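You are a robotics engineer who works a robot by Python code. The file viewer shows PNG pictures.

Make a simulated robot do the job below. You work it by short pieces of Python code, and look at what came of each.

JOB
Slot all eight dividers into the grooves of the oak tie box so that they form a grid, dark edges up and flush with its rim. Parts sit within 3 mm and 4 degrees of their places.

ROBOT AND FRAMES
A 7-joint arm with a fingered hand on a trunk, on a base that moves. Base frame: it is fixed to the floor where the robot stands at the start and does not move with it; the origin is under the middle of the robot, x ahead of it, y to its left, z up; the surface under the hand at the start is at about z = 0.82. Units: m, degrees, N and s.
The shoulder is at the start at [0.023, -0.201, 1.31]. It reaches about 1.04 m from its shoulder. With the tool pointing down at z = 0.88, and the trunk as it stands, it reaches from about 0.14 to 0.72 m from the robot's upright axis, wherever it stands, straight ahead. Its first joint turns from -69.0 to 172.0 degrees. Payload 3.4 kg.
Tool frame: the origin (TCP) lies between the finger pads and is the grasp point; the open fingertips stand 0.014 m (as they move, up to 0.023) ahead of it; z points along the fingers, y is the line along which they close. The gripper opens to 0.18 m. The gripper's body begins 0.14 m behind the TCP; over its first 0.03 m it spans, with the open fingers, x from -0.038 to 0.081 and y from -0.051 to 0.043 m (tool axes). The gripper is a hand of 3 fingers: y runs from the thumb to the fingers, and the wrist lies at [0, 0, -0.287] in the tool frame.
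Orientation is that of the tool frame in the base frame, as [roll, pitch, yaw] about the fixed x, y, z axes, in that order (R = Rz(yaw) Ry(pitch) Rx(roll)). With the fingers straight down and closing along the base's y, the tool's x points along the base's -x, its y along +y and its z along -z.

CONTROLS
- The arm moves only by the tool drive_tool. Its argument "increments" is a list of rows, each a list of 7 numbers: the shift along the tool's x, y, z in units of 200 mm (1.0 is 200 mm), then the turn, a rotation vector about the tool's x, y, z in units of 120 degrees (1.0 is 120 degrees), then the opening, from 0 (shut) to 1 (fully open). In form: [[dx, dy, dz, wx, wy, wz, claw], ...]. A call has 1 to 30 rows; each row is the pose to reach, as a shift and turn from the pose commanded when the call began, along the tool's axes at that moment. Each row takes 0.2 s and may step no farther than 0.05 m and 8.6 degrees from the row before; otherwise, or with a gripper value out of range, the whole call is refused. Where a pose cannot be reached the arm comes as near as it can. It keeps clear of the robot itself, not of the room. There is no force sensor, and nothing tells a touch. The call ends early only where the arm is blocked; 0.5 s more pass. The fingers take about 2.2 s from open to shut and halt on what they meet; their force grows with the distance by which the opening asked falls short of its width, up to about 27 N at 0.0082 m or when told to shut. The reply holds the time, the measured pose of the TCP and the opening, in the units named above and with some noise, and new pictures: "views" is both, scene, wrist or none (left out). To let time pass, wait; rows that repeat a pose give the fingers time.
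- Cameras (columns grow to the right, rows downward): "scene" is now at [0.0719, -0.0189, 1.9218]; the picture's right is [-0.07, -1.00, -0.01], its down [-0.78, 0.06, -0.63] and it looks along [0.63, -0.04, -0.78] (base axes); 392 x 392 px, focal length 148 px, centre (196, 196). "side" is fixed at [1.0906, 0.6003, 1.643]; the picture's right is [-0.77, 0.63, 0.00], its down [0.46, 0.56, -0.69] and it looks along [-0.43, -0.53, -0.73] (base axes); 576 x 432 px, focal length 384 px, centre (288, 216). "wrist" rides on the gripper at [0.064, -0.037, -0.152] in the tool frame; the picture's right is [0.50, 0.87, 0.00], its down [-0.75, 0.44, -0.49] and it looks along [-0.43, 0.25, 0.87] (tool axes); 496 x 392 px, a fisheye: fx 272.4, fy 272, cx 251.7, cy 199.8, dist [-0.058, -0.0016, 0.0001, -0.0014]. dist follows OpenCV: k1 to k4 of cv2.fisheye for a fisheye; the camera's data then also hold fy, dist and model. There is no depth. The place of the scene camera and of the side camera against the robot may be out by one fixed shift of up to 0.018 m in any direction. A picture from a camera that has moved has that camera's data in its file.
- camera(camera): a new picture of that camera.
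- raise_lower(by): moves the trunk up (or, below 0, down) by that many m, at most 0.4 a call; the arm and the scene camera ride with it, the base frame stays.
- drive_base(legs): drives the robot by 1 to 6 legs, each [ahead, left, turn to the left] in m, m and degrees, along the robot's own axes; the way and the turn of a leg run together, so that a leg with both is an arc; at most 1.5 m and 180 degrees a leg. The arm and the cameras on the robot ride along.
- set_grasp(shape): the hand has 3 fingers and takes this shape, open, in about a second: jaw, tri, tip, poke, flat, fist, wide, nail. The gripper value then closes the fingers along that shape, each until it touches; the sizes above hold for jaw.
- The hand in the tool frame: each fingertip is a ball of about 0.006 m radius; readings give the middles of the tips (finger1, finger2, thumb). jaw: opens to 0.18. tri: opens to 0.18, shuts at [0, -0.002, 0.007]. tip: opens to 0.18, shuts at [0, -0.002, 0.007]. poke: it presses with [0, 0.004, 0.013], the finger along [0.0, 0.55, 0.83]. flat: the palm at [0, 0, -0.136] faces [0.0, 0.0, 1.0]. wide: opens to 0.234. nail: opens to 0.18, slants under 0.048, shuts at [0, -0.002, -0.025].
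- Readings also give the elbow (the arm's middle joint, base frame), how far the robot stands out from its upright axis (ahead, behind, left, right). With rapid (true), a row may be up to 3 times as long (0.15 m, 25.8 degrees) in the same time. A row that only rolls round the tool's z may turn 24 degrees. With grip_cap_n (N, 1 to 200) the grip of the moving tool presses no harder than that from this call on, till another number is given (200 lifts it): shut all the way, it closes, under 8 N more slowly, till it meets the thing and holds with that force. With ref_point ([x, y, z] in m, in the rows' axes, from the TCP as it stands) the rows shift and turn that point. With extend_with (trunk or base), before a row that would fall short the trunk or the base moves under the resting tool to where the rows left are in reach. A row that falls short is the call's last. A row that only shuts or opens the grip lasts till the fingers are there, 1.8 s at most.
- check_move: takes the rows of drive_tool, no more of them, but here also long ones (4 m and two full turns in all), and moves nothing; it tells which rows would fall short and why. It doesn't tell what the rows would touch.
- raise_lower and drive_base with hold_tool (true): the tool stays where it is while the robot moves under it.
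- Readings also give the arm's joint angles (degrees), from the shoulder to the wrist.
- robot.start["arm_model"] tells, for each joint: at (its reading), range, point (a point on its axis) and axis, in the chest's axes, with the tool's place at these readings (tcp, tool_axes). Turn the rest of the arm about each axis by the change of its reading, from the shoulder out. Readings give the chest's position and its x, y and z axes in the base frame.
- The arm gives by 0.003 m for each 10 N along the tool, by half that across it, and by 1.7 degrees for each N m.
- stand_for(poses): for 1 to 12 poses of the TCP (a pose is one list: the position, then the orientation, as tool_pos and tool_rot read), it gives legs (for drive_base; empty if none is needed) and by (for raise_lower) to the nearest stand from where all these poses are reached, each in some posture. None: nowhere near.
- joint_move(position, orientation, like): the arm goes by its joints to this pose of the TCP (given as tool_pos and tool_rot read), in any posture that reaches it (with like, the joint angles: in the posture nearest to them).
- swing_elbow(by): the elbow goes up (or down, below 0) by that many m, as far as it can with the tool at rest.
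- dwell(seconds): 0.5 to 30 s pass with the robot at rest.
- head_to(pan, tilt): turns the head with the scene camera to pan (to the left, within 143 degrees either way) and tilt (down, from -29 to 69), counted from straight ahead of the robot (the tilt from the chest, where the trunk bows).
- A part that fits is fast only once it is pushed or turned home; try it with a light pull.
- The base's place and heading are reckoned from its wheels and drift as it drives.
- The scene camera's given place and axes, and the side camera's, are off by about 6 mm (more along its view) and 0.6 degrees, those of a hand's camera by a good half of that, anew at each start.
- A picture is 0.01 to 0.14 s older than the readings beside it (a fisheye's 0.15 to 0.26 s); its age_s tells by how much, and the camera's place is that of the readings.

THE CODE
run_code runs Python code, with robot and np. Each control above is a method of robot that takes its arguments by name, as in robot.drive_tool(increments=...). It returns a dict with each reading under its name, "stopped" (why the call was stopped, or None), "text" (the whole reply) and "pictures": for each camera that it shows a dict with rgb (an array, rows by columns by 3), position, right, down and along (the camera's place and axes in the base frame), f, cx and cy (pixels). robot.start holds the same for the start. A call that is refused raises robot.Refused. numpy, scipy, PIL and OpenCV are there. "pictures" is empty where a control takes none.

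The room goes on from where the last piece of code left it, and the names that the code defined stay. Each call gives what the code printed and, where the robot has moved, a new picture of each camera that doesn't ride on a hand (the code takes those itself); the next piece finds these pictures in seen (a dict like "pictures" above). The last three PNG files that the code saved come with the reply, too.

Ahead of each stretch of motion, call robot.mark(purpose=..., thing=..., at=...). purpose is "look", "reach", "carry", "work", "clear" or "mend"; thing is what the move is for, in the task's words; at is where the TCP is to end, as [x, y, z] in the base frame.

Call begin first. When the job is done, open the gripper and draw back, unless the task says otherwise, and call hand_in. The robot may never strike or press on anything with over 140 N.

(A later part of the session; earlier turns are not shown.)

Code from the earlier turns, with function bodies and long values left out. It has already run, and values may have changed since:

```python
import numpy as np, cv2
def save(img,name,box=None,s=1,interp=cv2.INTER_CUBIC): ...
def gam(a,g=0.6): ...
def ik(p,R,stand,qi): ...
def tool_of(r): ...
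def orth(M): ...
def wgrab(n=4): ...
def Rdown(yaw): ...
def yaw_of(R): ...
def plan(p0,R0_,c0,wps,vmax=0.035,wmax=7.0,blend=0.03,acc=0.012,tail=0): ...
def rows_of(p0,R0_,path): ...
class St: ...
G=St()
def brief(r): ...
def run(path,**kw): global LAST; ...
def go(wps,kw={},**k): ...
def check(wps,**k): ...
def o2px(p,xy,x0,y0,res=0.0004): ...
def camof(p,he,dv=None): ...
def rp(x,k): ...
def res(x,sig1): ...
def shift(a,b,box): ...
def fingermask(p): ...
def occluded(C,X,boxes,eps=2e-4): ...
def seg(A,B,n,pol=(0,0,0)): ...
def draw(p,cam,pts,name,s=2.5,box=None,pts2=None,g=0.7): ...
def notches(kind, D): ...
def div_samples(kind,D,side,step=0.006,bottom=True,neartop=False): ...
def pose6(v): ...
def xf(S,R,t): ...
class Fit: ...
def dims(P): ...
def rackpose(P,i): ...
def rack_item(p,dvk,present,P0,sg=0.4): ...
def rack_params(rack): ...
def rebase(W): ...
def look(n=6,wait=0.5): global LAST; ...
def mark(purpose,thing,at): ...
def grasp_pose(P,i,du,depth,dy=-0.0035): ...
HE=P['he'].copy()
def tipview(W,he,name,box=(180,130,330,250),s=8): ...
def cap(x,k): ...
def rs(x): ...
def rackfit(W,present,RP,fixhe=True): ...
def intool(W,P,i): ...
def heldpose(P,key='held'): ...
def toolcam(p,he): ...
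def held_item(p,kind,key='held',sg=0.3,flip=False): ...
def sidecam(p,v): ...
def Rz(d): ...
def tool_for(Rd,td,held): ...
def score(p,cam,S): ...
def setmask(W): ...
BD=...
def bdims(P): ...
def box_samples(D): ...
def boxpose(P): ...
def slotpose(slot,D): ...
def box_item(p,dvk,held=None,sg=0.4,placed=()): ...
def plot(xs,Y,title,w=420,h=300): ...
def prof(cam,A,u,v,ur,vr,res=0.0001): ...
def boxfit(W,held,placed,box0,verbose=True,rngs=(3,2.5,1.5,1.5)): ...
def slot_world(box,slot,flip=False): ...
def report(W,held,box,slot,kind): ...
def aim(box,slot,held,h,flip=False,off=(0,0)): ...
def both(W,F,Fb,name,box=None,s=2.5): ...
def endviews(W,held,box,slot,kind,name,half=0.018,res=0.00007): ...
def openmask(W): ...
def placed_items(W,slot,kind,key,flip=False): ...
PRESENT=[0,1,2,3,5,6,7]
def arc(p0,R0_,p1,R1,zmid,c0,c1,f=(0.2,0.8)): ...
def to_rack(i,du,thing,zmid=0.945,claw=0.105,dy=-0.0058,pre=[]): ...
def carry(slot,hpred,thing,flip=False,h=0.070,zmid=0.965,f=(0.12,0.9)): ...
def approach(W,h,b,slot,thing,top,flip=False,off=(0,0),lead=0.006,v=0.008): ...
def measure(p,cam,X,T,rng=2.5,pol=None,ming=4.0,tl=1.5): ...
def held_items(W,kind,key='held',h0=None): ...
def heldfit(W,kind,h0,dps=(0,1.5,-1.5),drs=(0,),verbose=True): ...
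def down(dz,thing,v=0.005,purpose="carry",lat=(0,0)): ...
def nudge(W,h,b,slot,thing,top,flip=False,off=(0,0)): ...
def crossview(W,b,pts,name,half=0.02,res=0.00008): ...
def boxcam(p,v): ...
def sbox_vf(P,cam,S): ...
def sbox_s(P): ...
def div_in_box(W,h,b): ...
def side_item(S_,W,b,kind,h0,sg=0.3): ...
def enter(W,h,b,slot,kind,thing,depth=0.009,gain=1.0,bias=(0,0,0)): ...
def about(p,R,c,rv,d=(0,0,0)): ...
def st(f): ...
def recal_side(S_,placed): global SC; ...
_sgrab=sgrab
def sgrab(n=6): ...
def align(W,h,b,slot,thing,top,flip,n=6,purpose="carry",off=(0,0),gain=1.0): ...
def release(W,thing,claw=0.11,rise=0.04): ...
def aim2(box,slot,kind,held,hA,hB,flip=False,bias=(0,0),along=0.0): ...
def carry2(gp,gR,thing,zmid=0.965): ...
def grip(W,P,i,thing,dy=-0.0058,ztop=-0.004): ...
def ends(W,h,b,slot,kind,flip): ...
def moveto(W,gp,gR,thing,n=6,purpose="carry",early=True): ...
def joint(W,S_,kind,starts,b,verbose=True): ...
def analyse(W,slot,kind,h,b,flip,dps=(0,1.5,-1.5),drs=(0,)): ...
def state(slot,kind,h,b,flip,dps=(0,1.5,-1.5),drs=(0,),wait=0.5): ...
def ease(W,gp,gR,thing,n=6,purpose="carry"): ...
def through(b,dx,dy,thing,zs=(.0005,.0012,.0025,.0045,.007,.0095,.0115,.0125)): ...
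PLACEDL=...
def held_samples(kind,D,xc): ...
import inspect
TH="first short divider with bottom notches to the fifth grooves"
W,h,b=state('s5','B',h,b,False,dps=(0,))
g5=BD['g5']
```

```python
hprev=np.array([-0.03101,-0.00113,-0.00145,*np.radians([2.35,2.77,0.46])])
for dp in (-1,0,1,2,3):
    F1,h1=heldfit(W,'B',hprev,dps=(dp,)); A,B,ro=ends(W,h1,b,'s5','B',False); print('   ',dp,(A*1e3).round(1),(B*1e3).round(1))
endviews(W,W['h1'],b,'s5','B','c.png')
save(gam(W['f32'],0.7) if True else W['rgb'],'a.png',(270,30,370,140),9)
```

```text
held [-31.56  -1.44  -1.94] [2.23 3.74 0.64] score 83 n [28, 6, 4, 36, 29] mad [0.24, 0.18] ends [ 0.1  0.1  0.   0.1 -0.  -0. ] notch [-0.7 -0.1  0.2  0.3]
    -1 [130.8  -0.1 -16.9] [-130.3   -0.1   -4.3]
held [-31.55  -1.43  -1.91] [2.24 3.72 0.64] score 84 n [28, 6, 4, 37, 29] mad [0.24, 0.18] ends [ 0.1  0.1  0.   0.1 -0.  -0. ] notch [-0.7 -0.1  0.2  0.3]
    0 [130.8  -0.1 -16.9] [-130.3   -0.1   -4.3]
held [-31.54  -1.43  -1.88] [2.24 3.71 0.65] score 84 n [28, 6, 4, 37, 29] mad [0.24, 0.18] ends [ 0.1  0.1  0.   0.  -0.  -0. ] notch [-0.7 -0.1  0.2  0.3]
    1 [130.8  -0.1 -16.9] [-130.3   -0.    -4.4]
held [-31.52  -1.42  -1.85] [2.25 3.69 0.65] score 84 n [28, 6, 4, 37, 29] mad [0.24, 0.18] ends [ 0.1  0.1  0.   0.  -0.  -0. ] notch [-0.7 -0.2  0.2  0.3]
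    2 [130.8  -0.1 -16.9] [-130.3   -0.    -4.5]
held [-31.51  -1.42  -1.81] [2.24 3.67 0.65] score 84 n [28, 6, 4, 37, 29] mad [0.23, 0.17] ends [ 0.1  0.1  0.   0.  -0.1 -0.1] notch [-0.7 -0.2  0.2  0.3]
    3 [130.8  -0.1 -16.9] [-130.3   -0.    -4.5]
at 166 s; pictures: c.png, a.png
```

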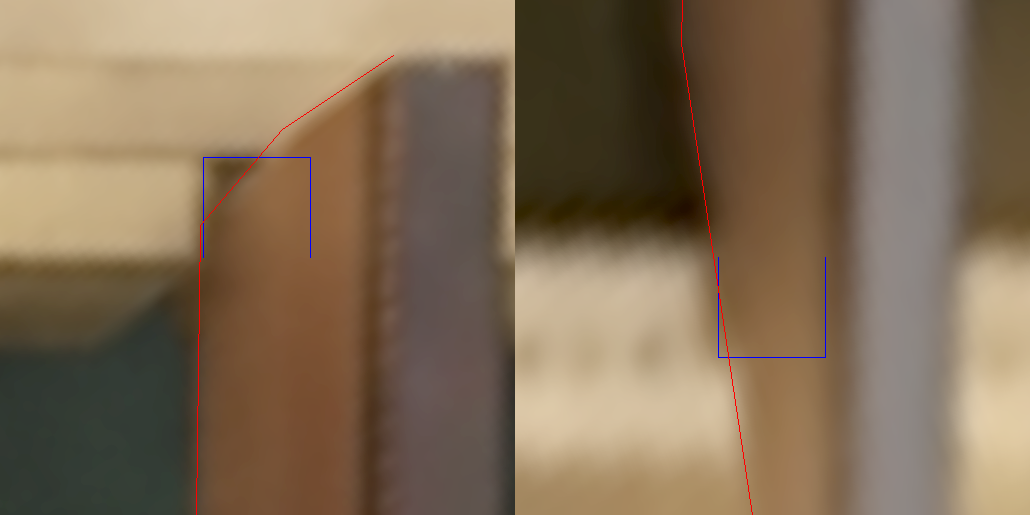

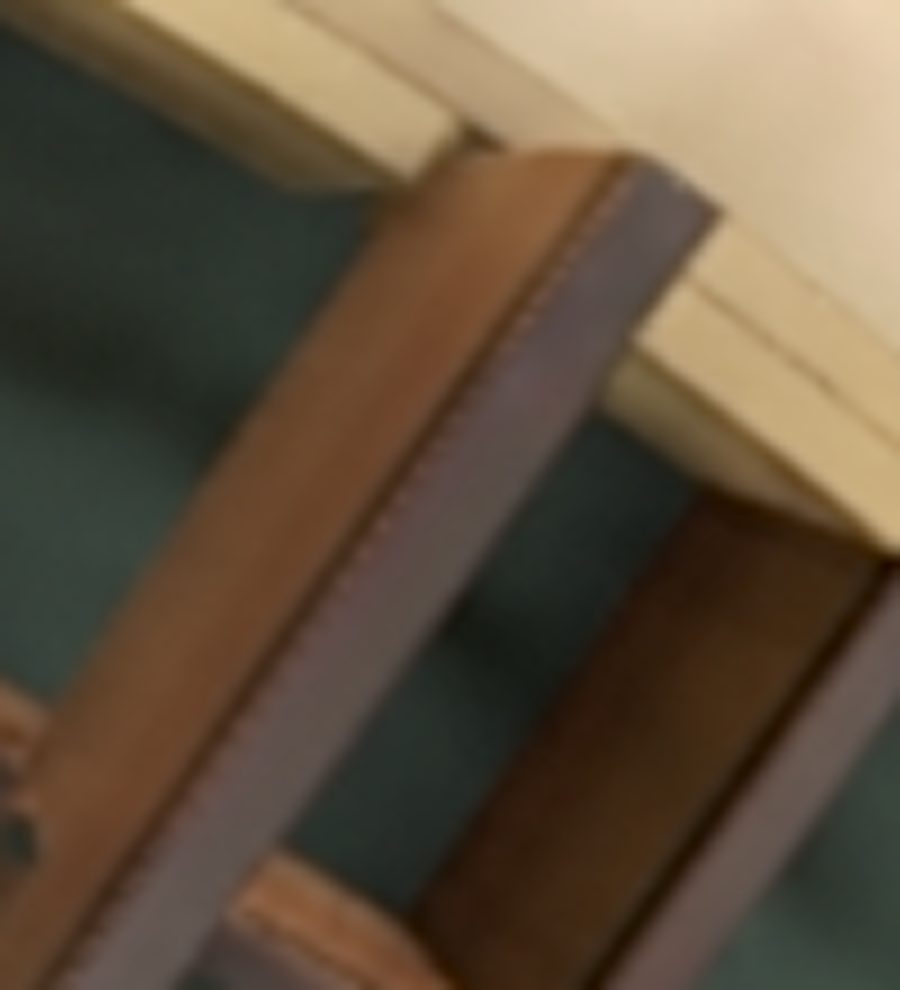

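```python
h=(W['h1']+hprev)/2
moveto(W,*aim2(b,'s5','B',h,-0.020,-0.020),TH,n=6,early=False); W,h,b=state('s5','B',h,b,False,dps=(0,1,-1)); crossview(W,b,[(g5,-0.0625),(g5,0),(g5,0.0625)],'c.png',half=0.016)
```

```text
delta [ -0.2  -2.3 -10.3] [ 2.27 -0.13 -0.06]
t 167.5 pos [0.9484, 0.1381, 0.9037] rot [177.7, 3.0, -91.7] gap 0.0046 stopped None 
  q [69.6, 26.7, -57.4, 42.8, -115.9, 92.0, 17.1] tips [[0.003, 0.0037, 0.0064], [-0.0026, 0.0043, 0.0077], [0.0, -0.0077, 0.0065]] trunk [-0.416, 0.127]
side: box moved [-0.01 -0.02] -0.0 n 151
tool err [-0.7 -0.   0.1] [-0.1  -0.34 -0.18]
held [-31.08  -1.41  -1.68] [2.37 2.61 0.95] score 82 n [26, 6, 4, 37, 28] mad [0.24, 0.17] ends [-0.1  0.   0.1  0.   0.1 -0.1] notch [-0.   0.   0.2 -0.3]
box [811.6944 176.0455 877.6517] [-0.1774  0.2183 -2.233 ] sd [0.2  0.15 0.14] n 87 mad 0.12
joint [-31.02  -1.49  -1.71] [2.41 2.56 1.03] score 94 n [26, 6, 4, 37, 28, 32] mad [0.2, 0.2, 0.48] ends [-0.2 -0.   0.   0.1  0.1  0. ] notch [-0.  -0.   0.4 -0.1]
  wrist: A across -0.2 height -18.5 | B across 1.9 height -20.8 | along -0.7 lean 0.2
  joint: A across -0.5 height -18.4 | B across 1.9 height -20.9 | along -0.7 lean 0.3
at 168 s; pictures: scene, side, a.png, s.png, c.png
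```

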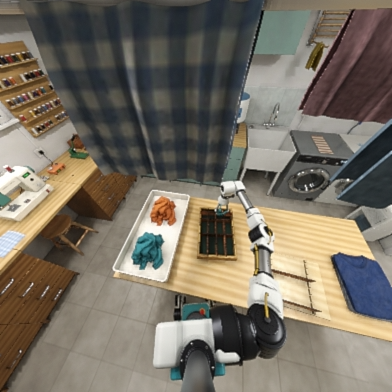

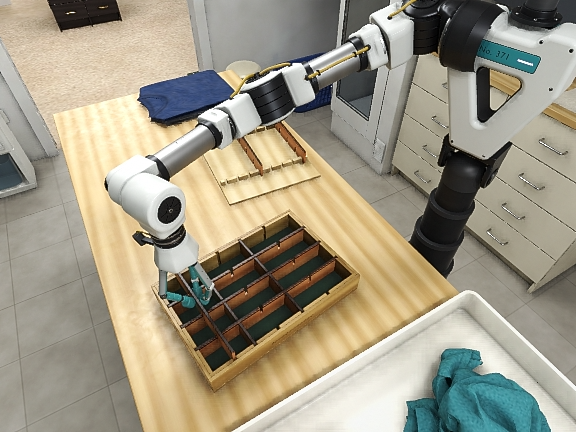

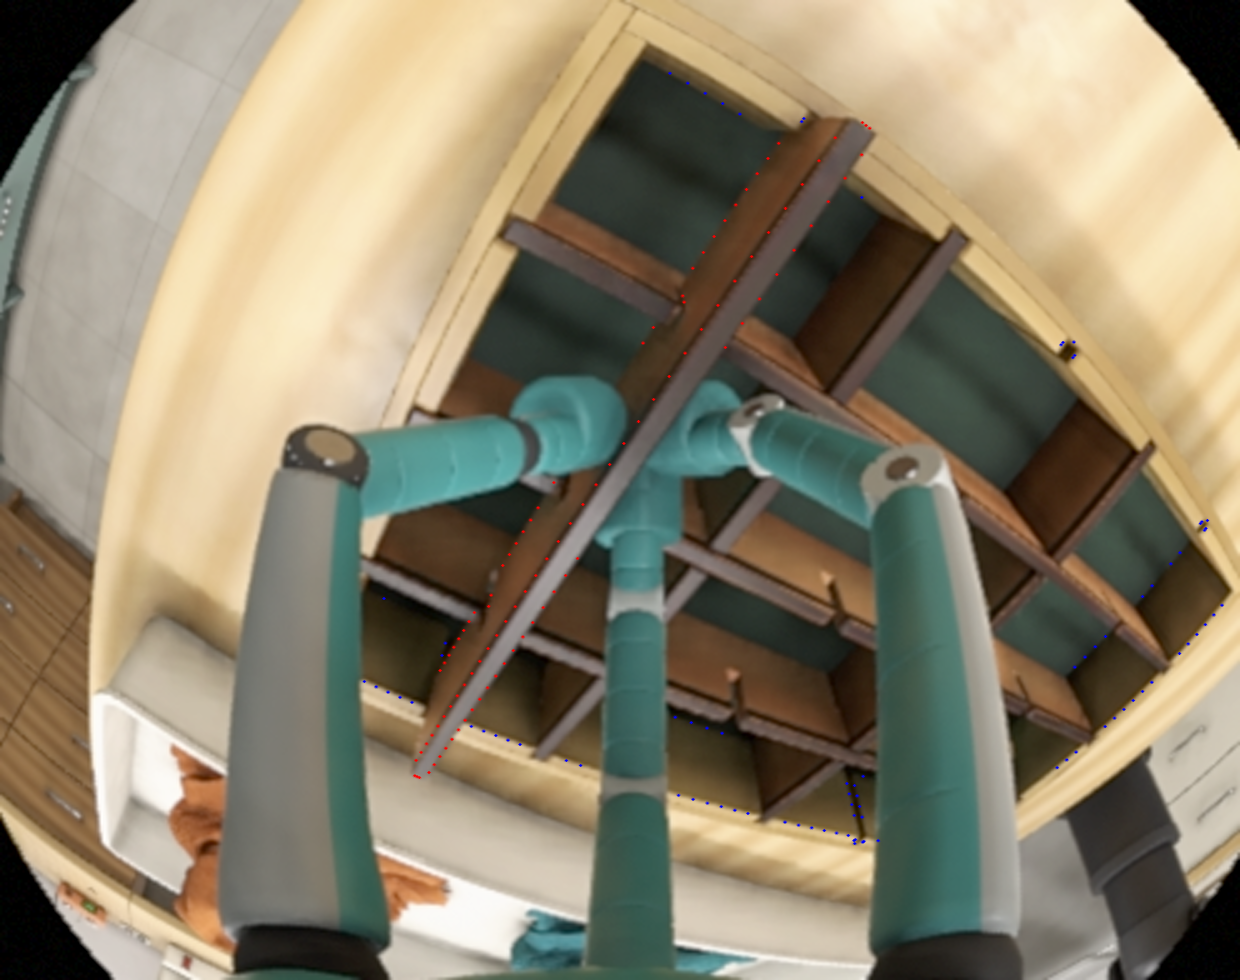

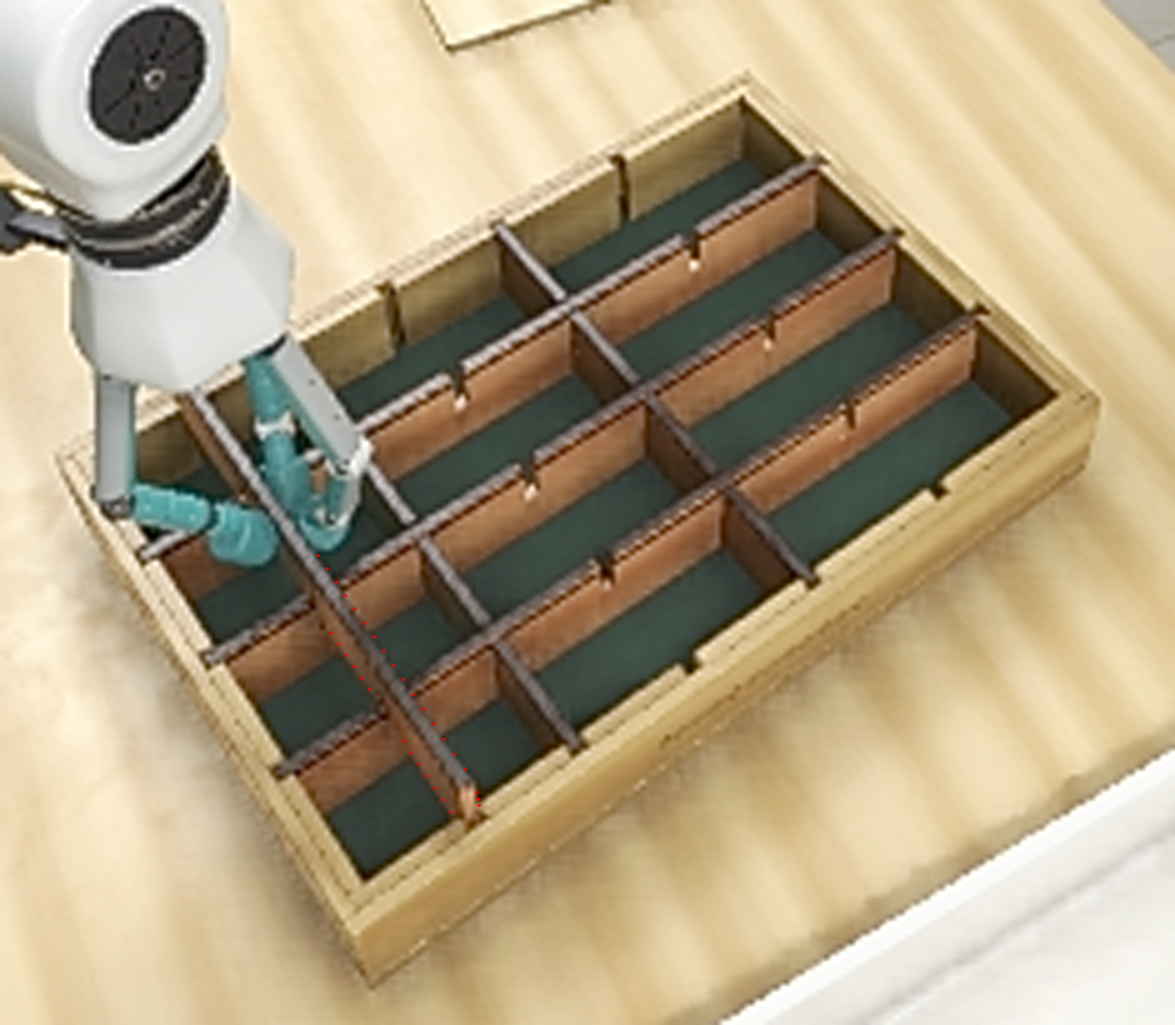

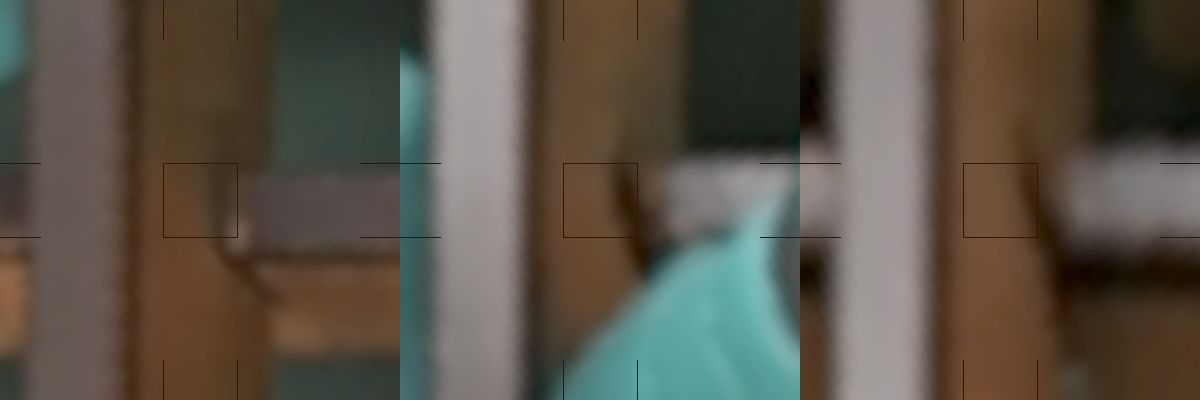

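```python
through(b,0.0009,0.0003,TH); W,h,b=state('s5','B',h,b,False,dps=(0,1,-1)); crossview(W,b,[(g5,-0.0625),(g5,0),(g5,0.0625)],'c.png',half=0.016)
```

```text
t 170.0 pos [0.9495, 0.139, 0.891] rot [177.6, 3.0, -91.7] gap 0.0048 stopped None 
  q [69.2, 25.9, -57.6, 41.0, -116.1, 90.8, 16.2] tips [[0.0032, 0.0055, 0.0054], [-0.0025, 0.0052, 0.0064], [0.0, -0.0069, 0.0058]] trunk [-0.416, 0.127]
side: box moved [0.01 0.01] 0.01 n 146
tool err [-0.5 -0.2  1.1] [-0.13 -0.34 -0.03]
held [-30.77  -0.72  -1.05] [2.36 2.41 0.84] score 74 n [12, 6, 4, 36, 28] mad [0.32, 0.09] ends [-0.   0.   0.   0.1 -0.1 -0.1] notch [ 0.  -0.1  0.2  0.1]
box [811.2088 175.4242 877.4144] [-0.1783  0.1591 -2.2091] sd [0.34 0.13 0.17] n 86 mad 0.09
joint [-30.83  -0.81  -1.21] [2.3  2.49 0.86] score 88 n [12, 6, 4, 37, 28, 28] mad [0.27, 0.15, 0.52] ends [-0.1 -0.   0.   0.2 -0.  -0.1] notch [ 0.1 -0.   0.3  0.1]
  wrist: A across -0.5 height -30.2 | B across 0.6 height -33.3 | along -0.0 lean 0.2
  joint: A across -0.5 height -30.3 | B across 0.6 height -33.0 | along -0.1 lean 0.1
at 170 s; pictures: scene, side, a.png, s.png, c.png
```

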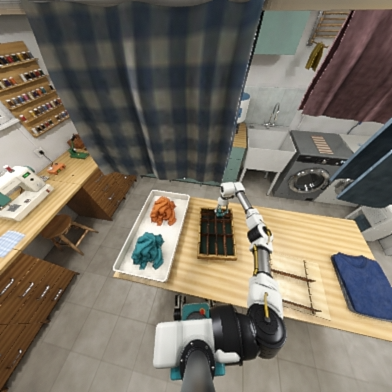

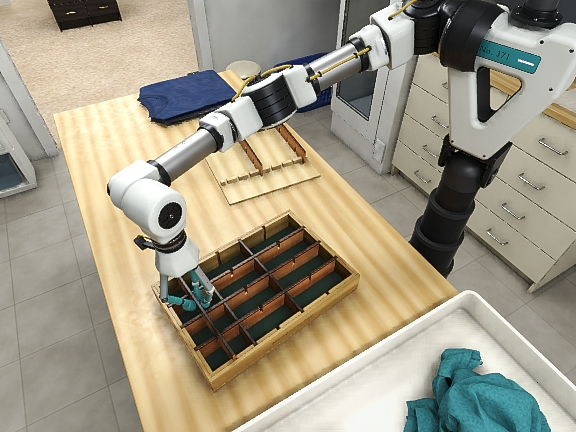

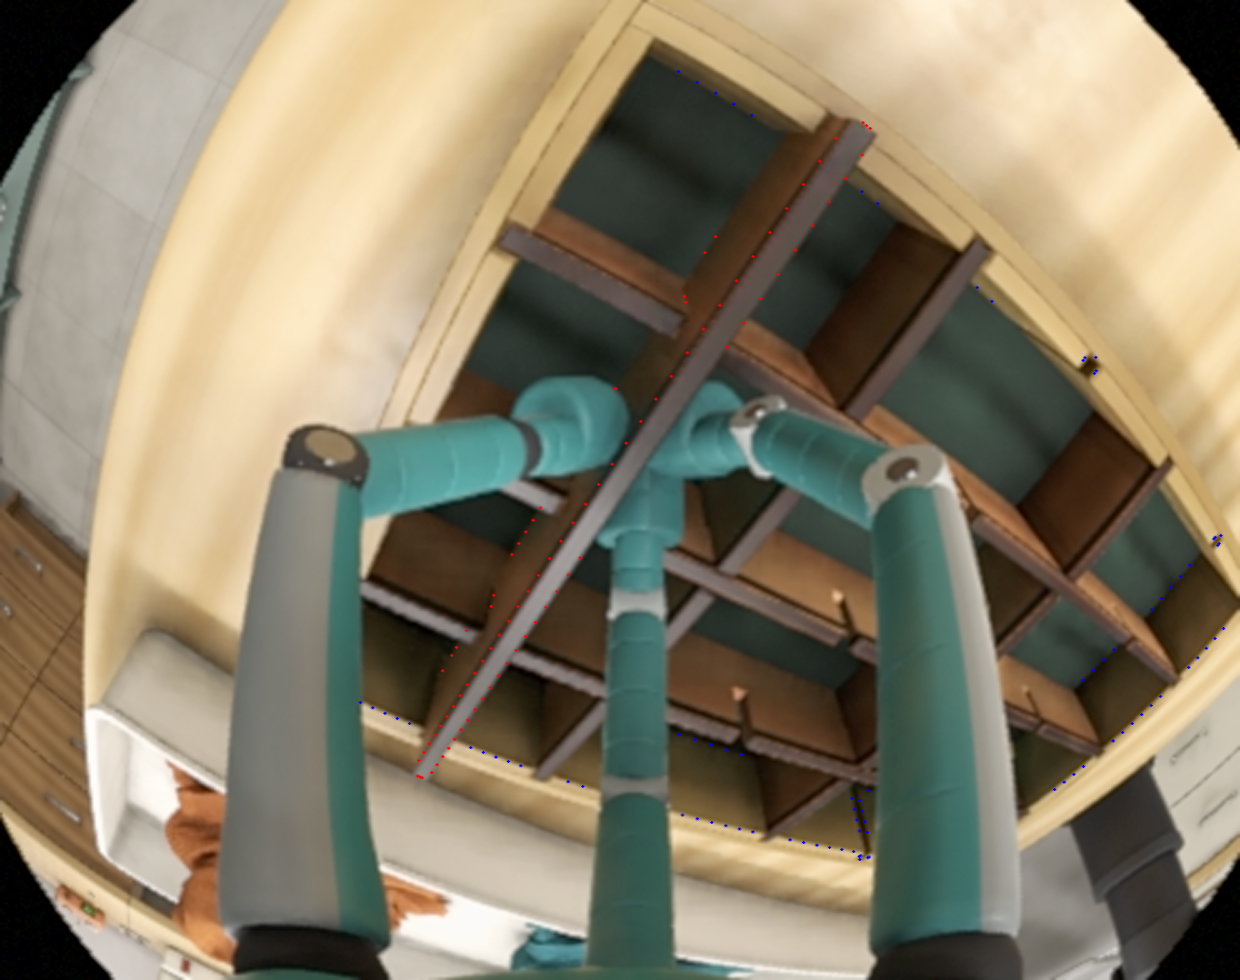

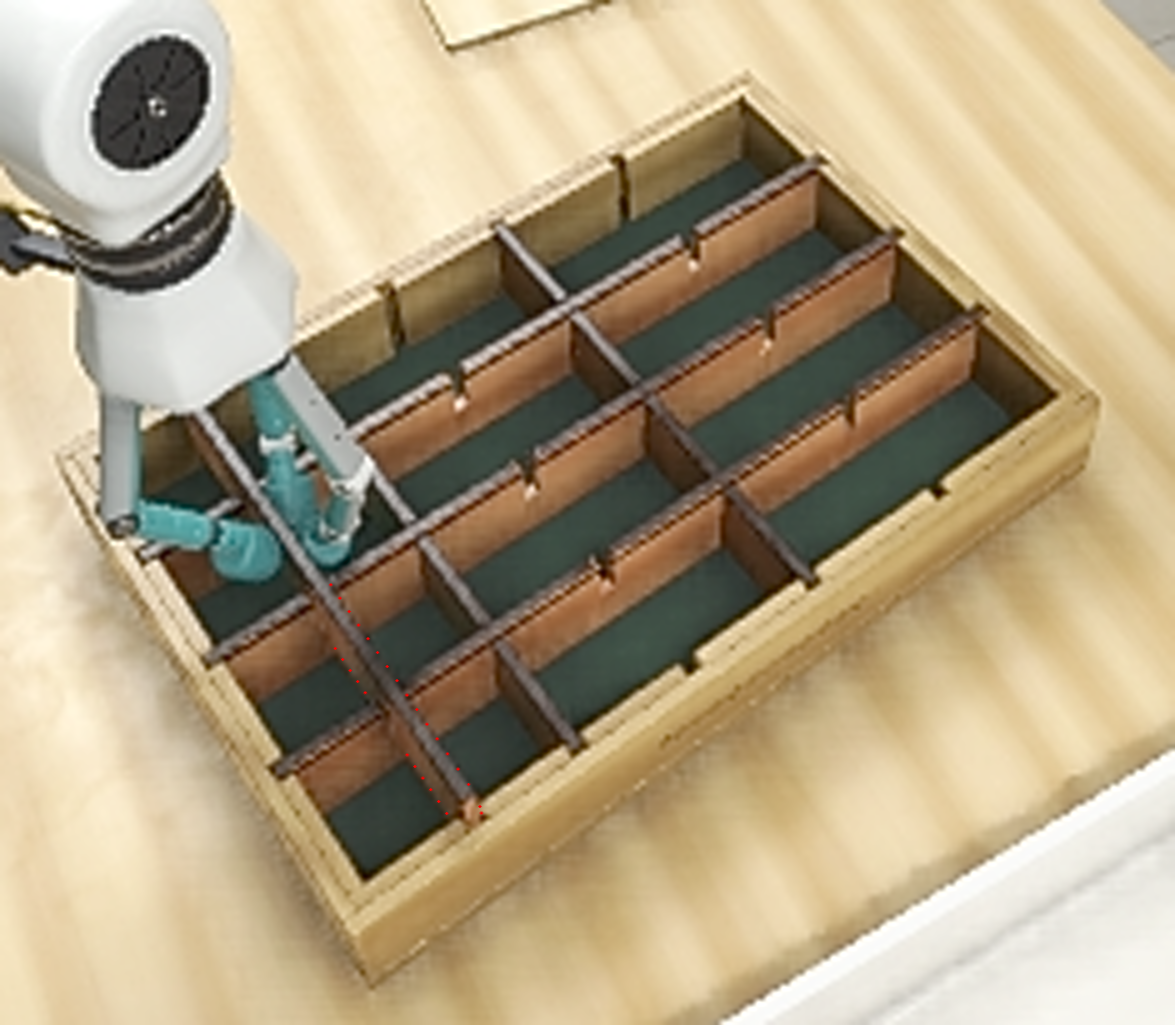

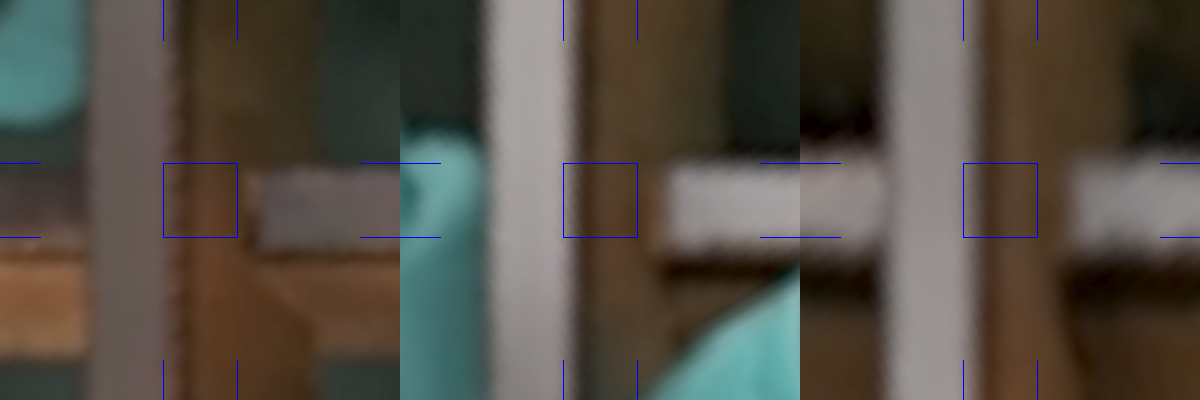

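```python
pre=release(W,TH,claw=0.085); W=look(); openmask(W); S_=_sgrab(); save(S_['rgb'],'s.png',(140,195,375,400),5); save(gam(W['rgb'],0.7),'a.png',None,2.5)
```

```text
t 171.9 pos [0.9503, 0.138, 0.8916] rot [177.7, 3.0, -91.7] gap 0.0118 stopped None 
  q [69.1, 26.0, -57.6, 41.1, -116.1, 90.7, 16.2] tips [[0.0078, 0.0082, 0.0076], [-0.0081, 0.0076, 0.0068], [0.0004, -0.0097, 0.0058]] trunk [-0.416, 0.127]
at 173 s; pictures: scene, side, s.png, a.png
```

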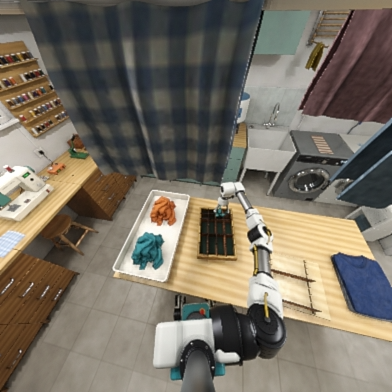

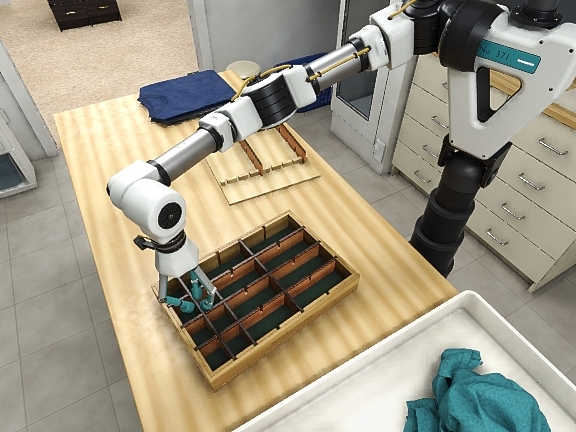

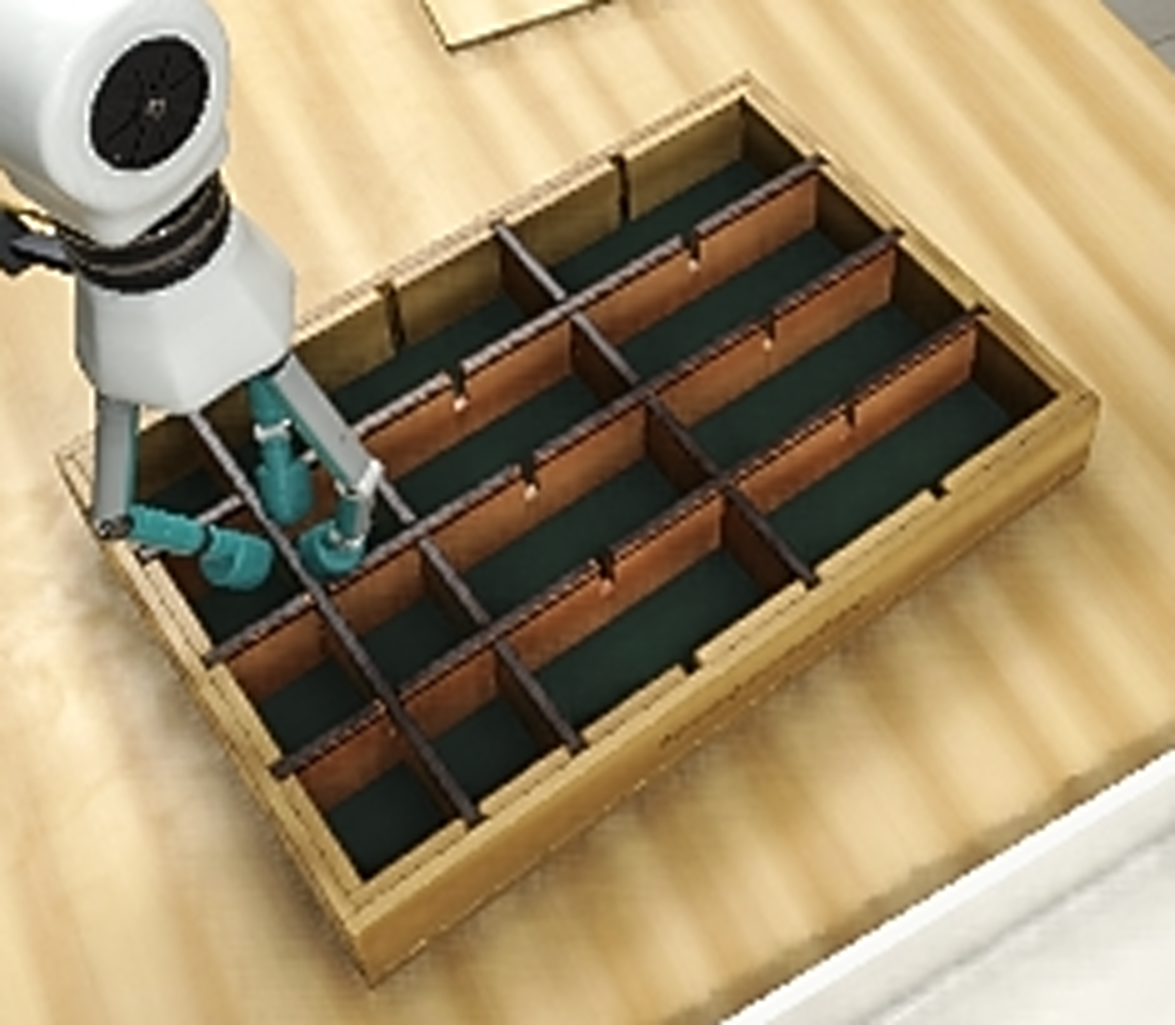

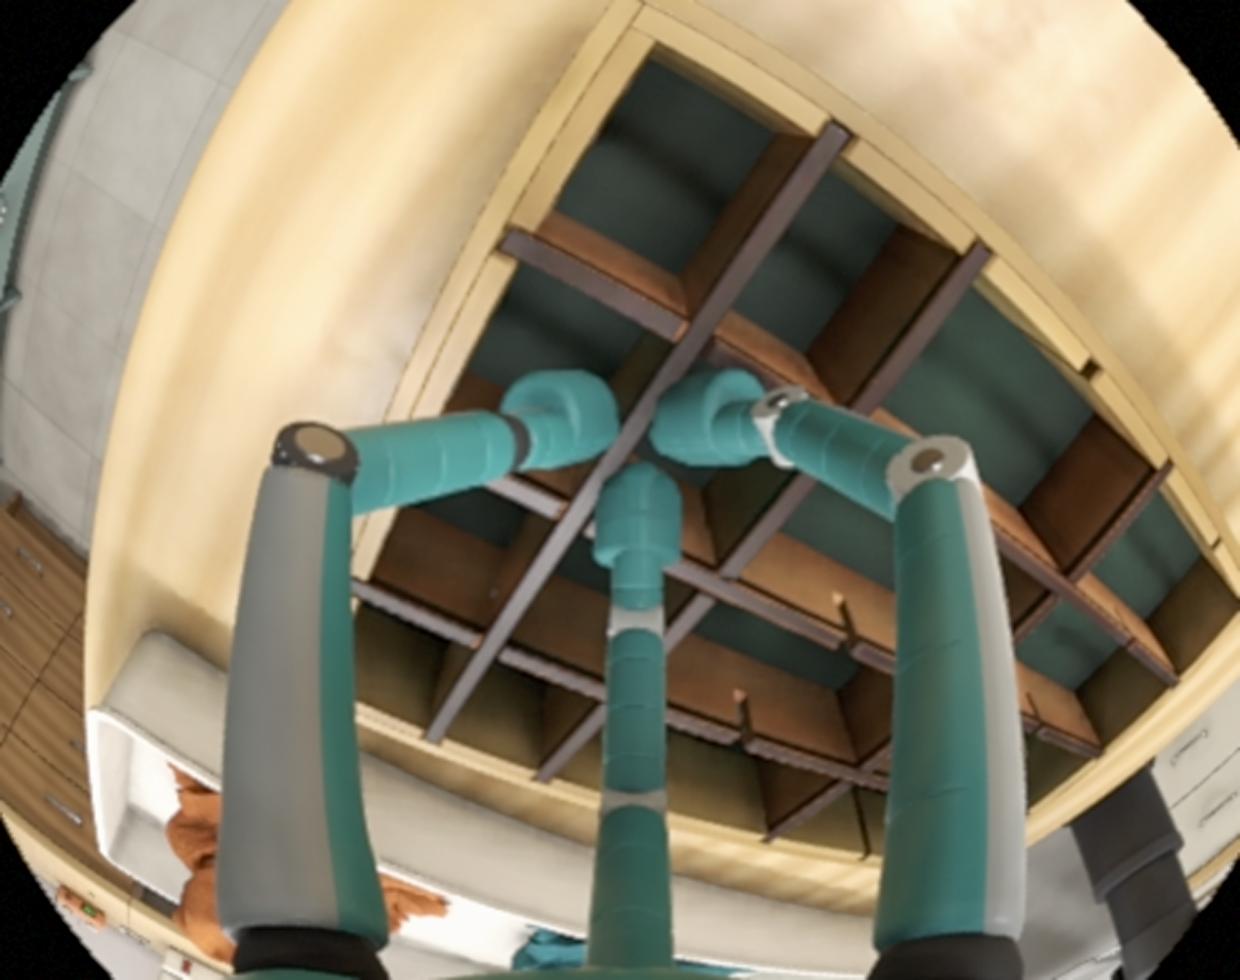

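```python
def seat(W,slot,kind,b):
    Fb,b2=boxfit(W,None,PLACEDL,b)
    F=Fit({'he':(HE,1e-6),'dv':(Fb.P['dv'],1e-6),'box':(b2,1e-6),'d':(np.zeros(6),[.002,.001,.005,.02,.03,.005])},placed_items(W,slot,kind,'d')); P=F.solve(rngs=(3,2,1.5),verbose=False)
    print(slot,'offset mm',(P['d'][:3]*1e3).round(1),'deg',np.degrees(P['d'][3:]).round(2),'n',[int(m[2].sum()) for m in F.M]); return b2
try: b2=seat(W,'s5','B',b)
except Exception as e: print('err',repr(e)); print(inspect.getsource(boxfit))
```

```text
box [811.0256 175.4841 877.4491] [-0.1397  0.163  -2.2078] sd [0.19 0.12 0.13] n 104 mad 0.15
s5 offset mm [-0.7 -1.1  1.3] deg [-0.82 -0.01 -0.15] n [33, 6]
at 173 s; pictures: none, as the robot has not moved
```

```python
PLACEDL.append('s5'); hB1=hprev.copy(); BOXS5=b.copy()
TH="second short divider with bottom notches"
W,P=to_rack(3,-0.0305,TH,claw=0.13,dy=-0.004,pre=pre)
```

```text
t 177.8 pos [0.5046, -0.3098, 0.8989] rot [180.0, 0.2, -104.5] gap 0.0218 stopped None 
  q [38.8, 114.1, -81.1, 96.9, -71.4, 49.5, -3.0] tips [[0.0152, 0.009, 0.008], [-0.0148, 0.0086, 0.0077], [-0.0001, -0.0179, 0.0074]] trunk [-0.416, 0.127]
n,mad px: [(76, 0.09)]
rack [ 0.4954 -0.2795  0.8715  1.3191] [ 0.0001 -0.0011 -0.    ]
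divider in tool [-28.5227  -3.3251  26.6428] at x=0 [ 0.     -3.3661 26.5423] yaw 0.08245233684538927 lean -0.2940053957069106
at 178 s; pictures: scene, side, a.png
```

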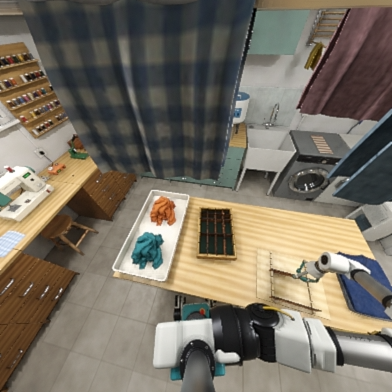

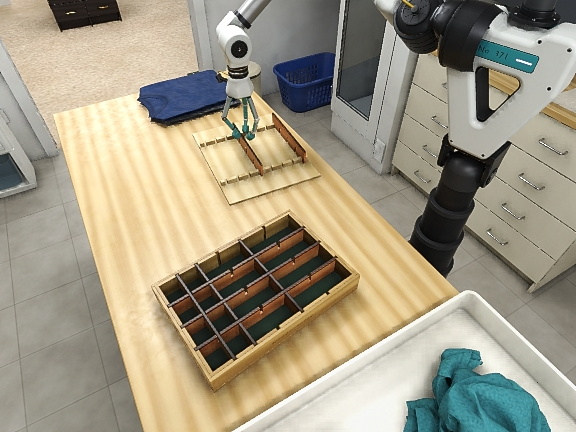

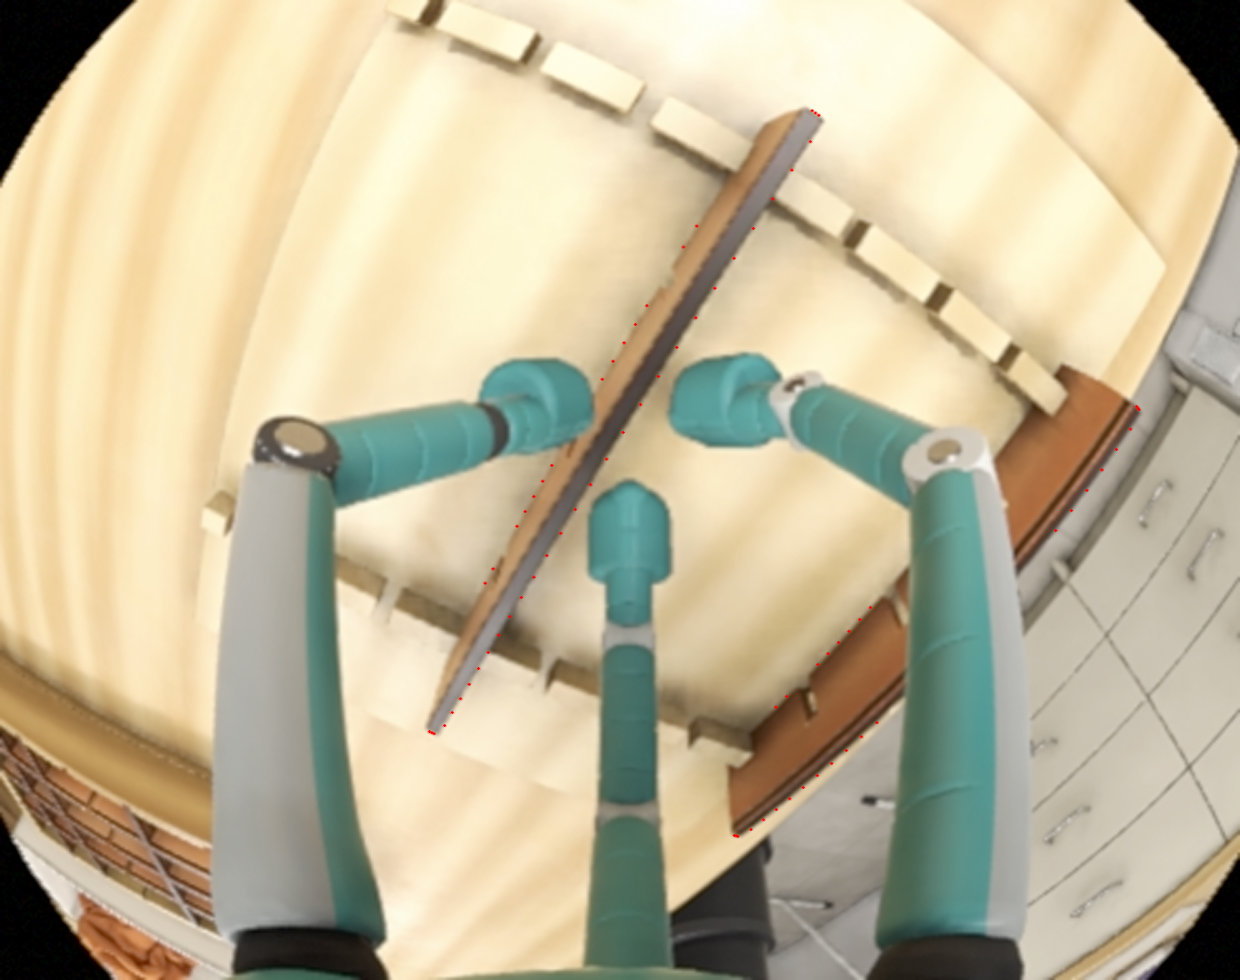

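```python
def grip2(W,P,i,thing,du=-0.031,dy=-0.004,ztop=-0.0025):
    tl,Rl,c=intool(W,P,i); d=W['tR']@np.array([tl[0]-du,c[1]-dy,0]); d[2]=0
    gp=G.p+d+np.array([0,0,-(c[2]-ztop)]); mark("reach",thing,gp)
    w=[(G.p+d+[0,0,-0.010],G.R,G.claw),(gp,G.R,G.claw,0.008)]
    path=plan(G.p,G.R,G.claw,w,vmax=0.012,acc=0.008); path+=[(gp,G.R,G.claw),(gp,G.R,0.0)]
    return run(path)
r=grip2(W,P,3,TH)
W=look(); setmask(W); F,h=heldfit(W,'B',np.array([-0.031,-0.0012,-0.003,*np.radians([1.8,0.5,-0.2])]),dps=(0,),drs=(0,2)); save(gam(W['rgb'],0.7),'a.png',None,2.5)
```

```text
t 180.9 pos [0.5031, -0.3119, 0.8705] rot [180.0, 0.2, -104.5] gap 0.0042 stopped None 
  q [38.0, 111.4, -83.6, 95.0, -71.6, 46.2, -3.2] tips [[0.0041, 0.0037, 0.0062], [-0.003, 0.0041, 0.007], [-0.0001, -0.0097, 0.0073]] trunk [-0.416, 0.127]
held [-31.14  -1.09  -3.78] [ 3.78  0.74 -0.06] score 73 n [27, 6, 7, 7, 30] mad [0.12, 0.12] ends [ 0.  -0.  -0.  -0.1  0.   0.1] notch [ 0.  -0.1  0.1  0.1 -0.3 -0.3 -0. ]
at 181 s; pictures: scene, side, a.png
```

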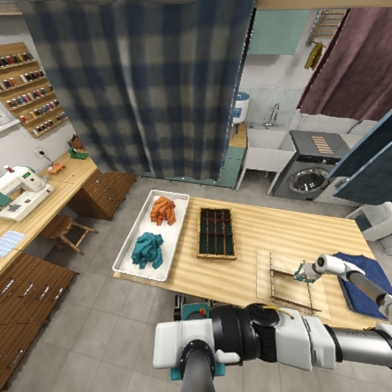

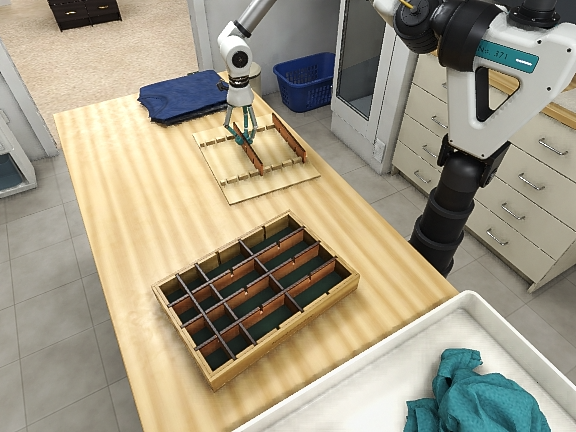

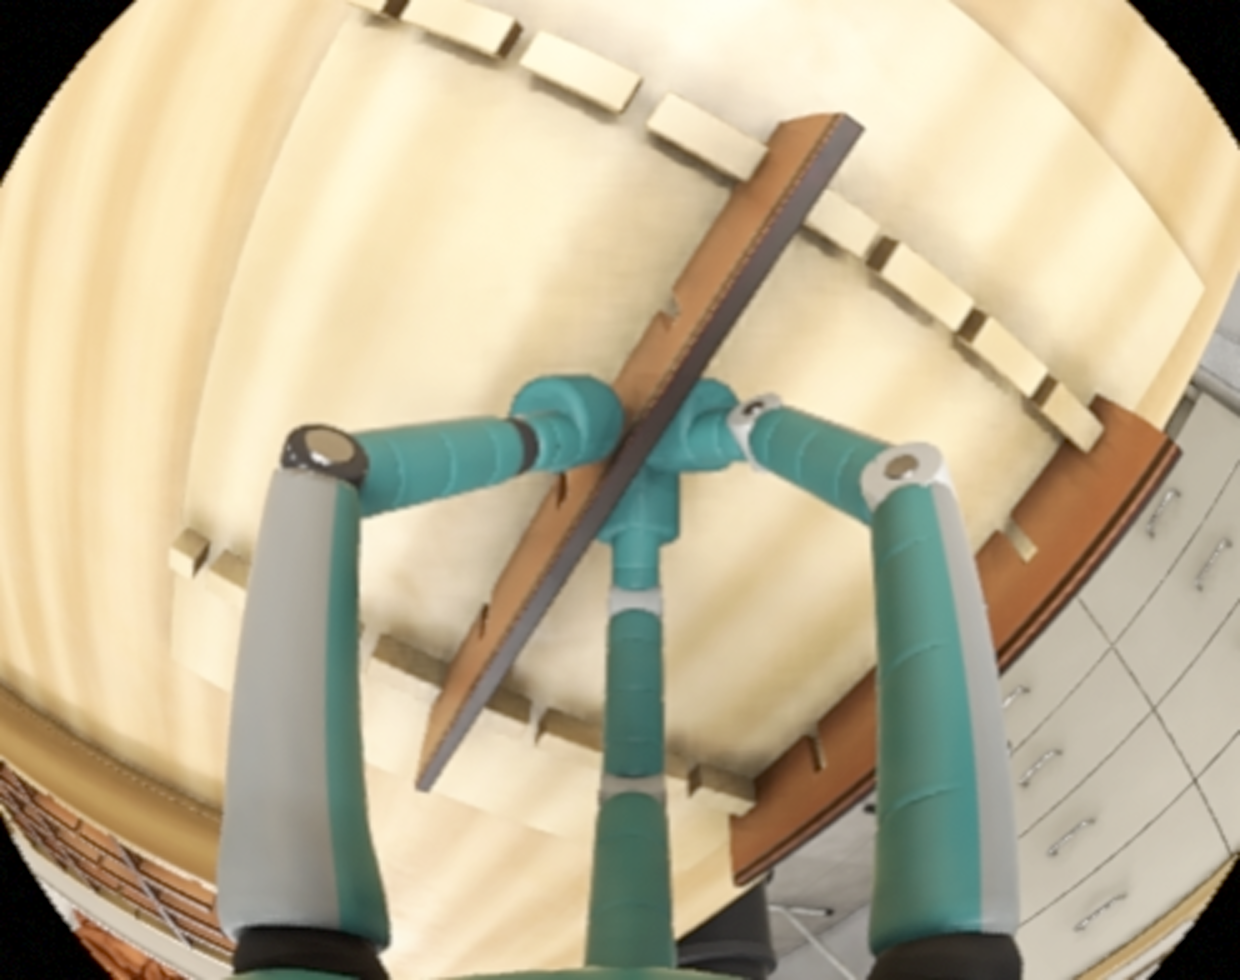

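```python
hp=np.array([-0.0312,-0.0012,-0.002,*np.radians([4.2,2.8,0.5])])
bb=np.array([0.8109,0.1748,0.876,-0.003,0.002,np.radians(-2.26)])
gp,gR=aim2(bb,'s3','B',hp,0.017,0.024)
TH="second short divider with bottom notches to the third grooves"
PRESENT.remove(3); carry2(gp,gR,TH); W,h,b=state('s3','B',hp,bb,False,drs=(0,-2,2))
```

```text
t 186.4 pos [0.8437, 0.1444, 0.9442] rot [175.7, 1.4, -92.2] gap 0.0051 stopped None 
  q [63.8, 38.3, -55.5, 74.0, -111.7, 102.4, 34.9] tips [[0.0034, 0.0037, 0.0065], [-0.003, 0.0041, 0.007], [-0.0004, -0.008, 0.0059]] trunk [-0.416, 0.127]
side: box moved [-0.06 -0.01] -0.0 n 154
tool err [ 2.1 -0.2 -0.2] [ 0.23 -0.15 -0.33]
held [-31.9   -0.74  -2.3 ] [ 3.31  3.56 -0.16] score 89 n [29, 6, 5, 37, 29] mad [0.23, 0.2] ends [ 0.   0.1 -0.   0.1  0.1  0. ] notch [-0.2  0.1 -0.4 -0.2 -0.2]
box [810.6997 174.0344 875.5237] [-0.0639  0.1198 -2.3651] sd [0.11 0.15 0.11] n 112 mad 0.15
joint [-31.84  -0.78  -2.2 ] [ 3.28  3.5  -0.12] score 111 n [29, 6, 5, 37, 29, 34] mad [0.21, 0.14, 0.26] ends [ 0.   0.1 -0.1  0.2  0.1  0. ] notch [-0.2  0.1 -0.4 -0.1 -0.1]
  wrist: A across -0.3 height 16.5 | B across -2.5 height 26.1 | along 1.0 lean -0.7
  joint: A across -0.4 height 16.5 | B across -2.4 height 25.9 | along 1.0 lean -0.7
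at 187 s; pictures: scene, side, a.png, s.png
```

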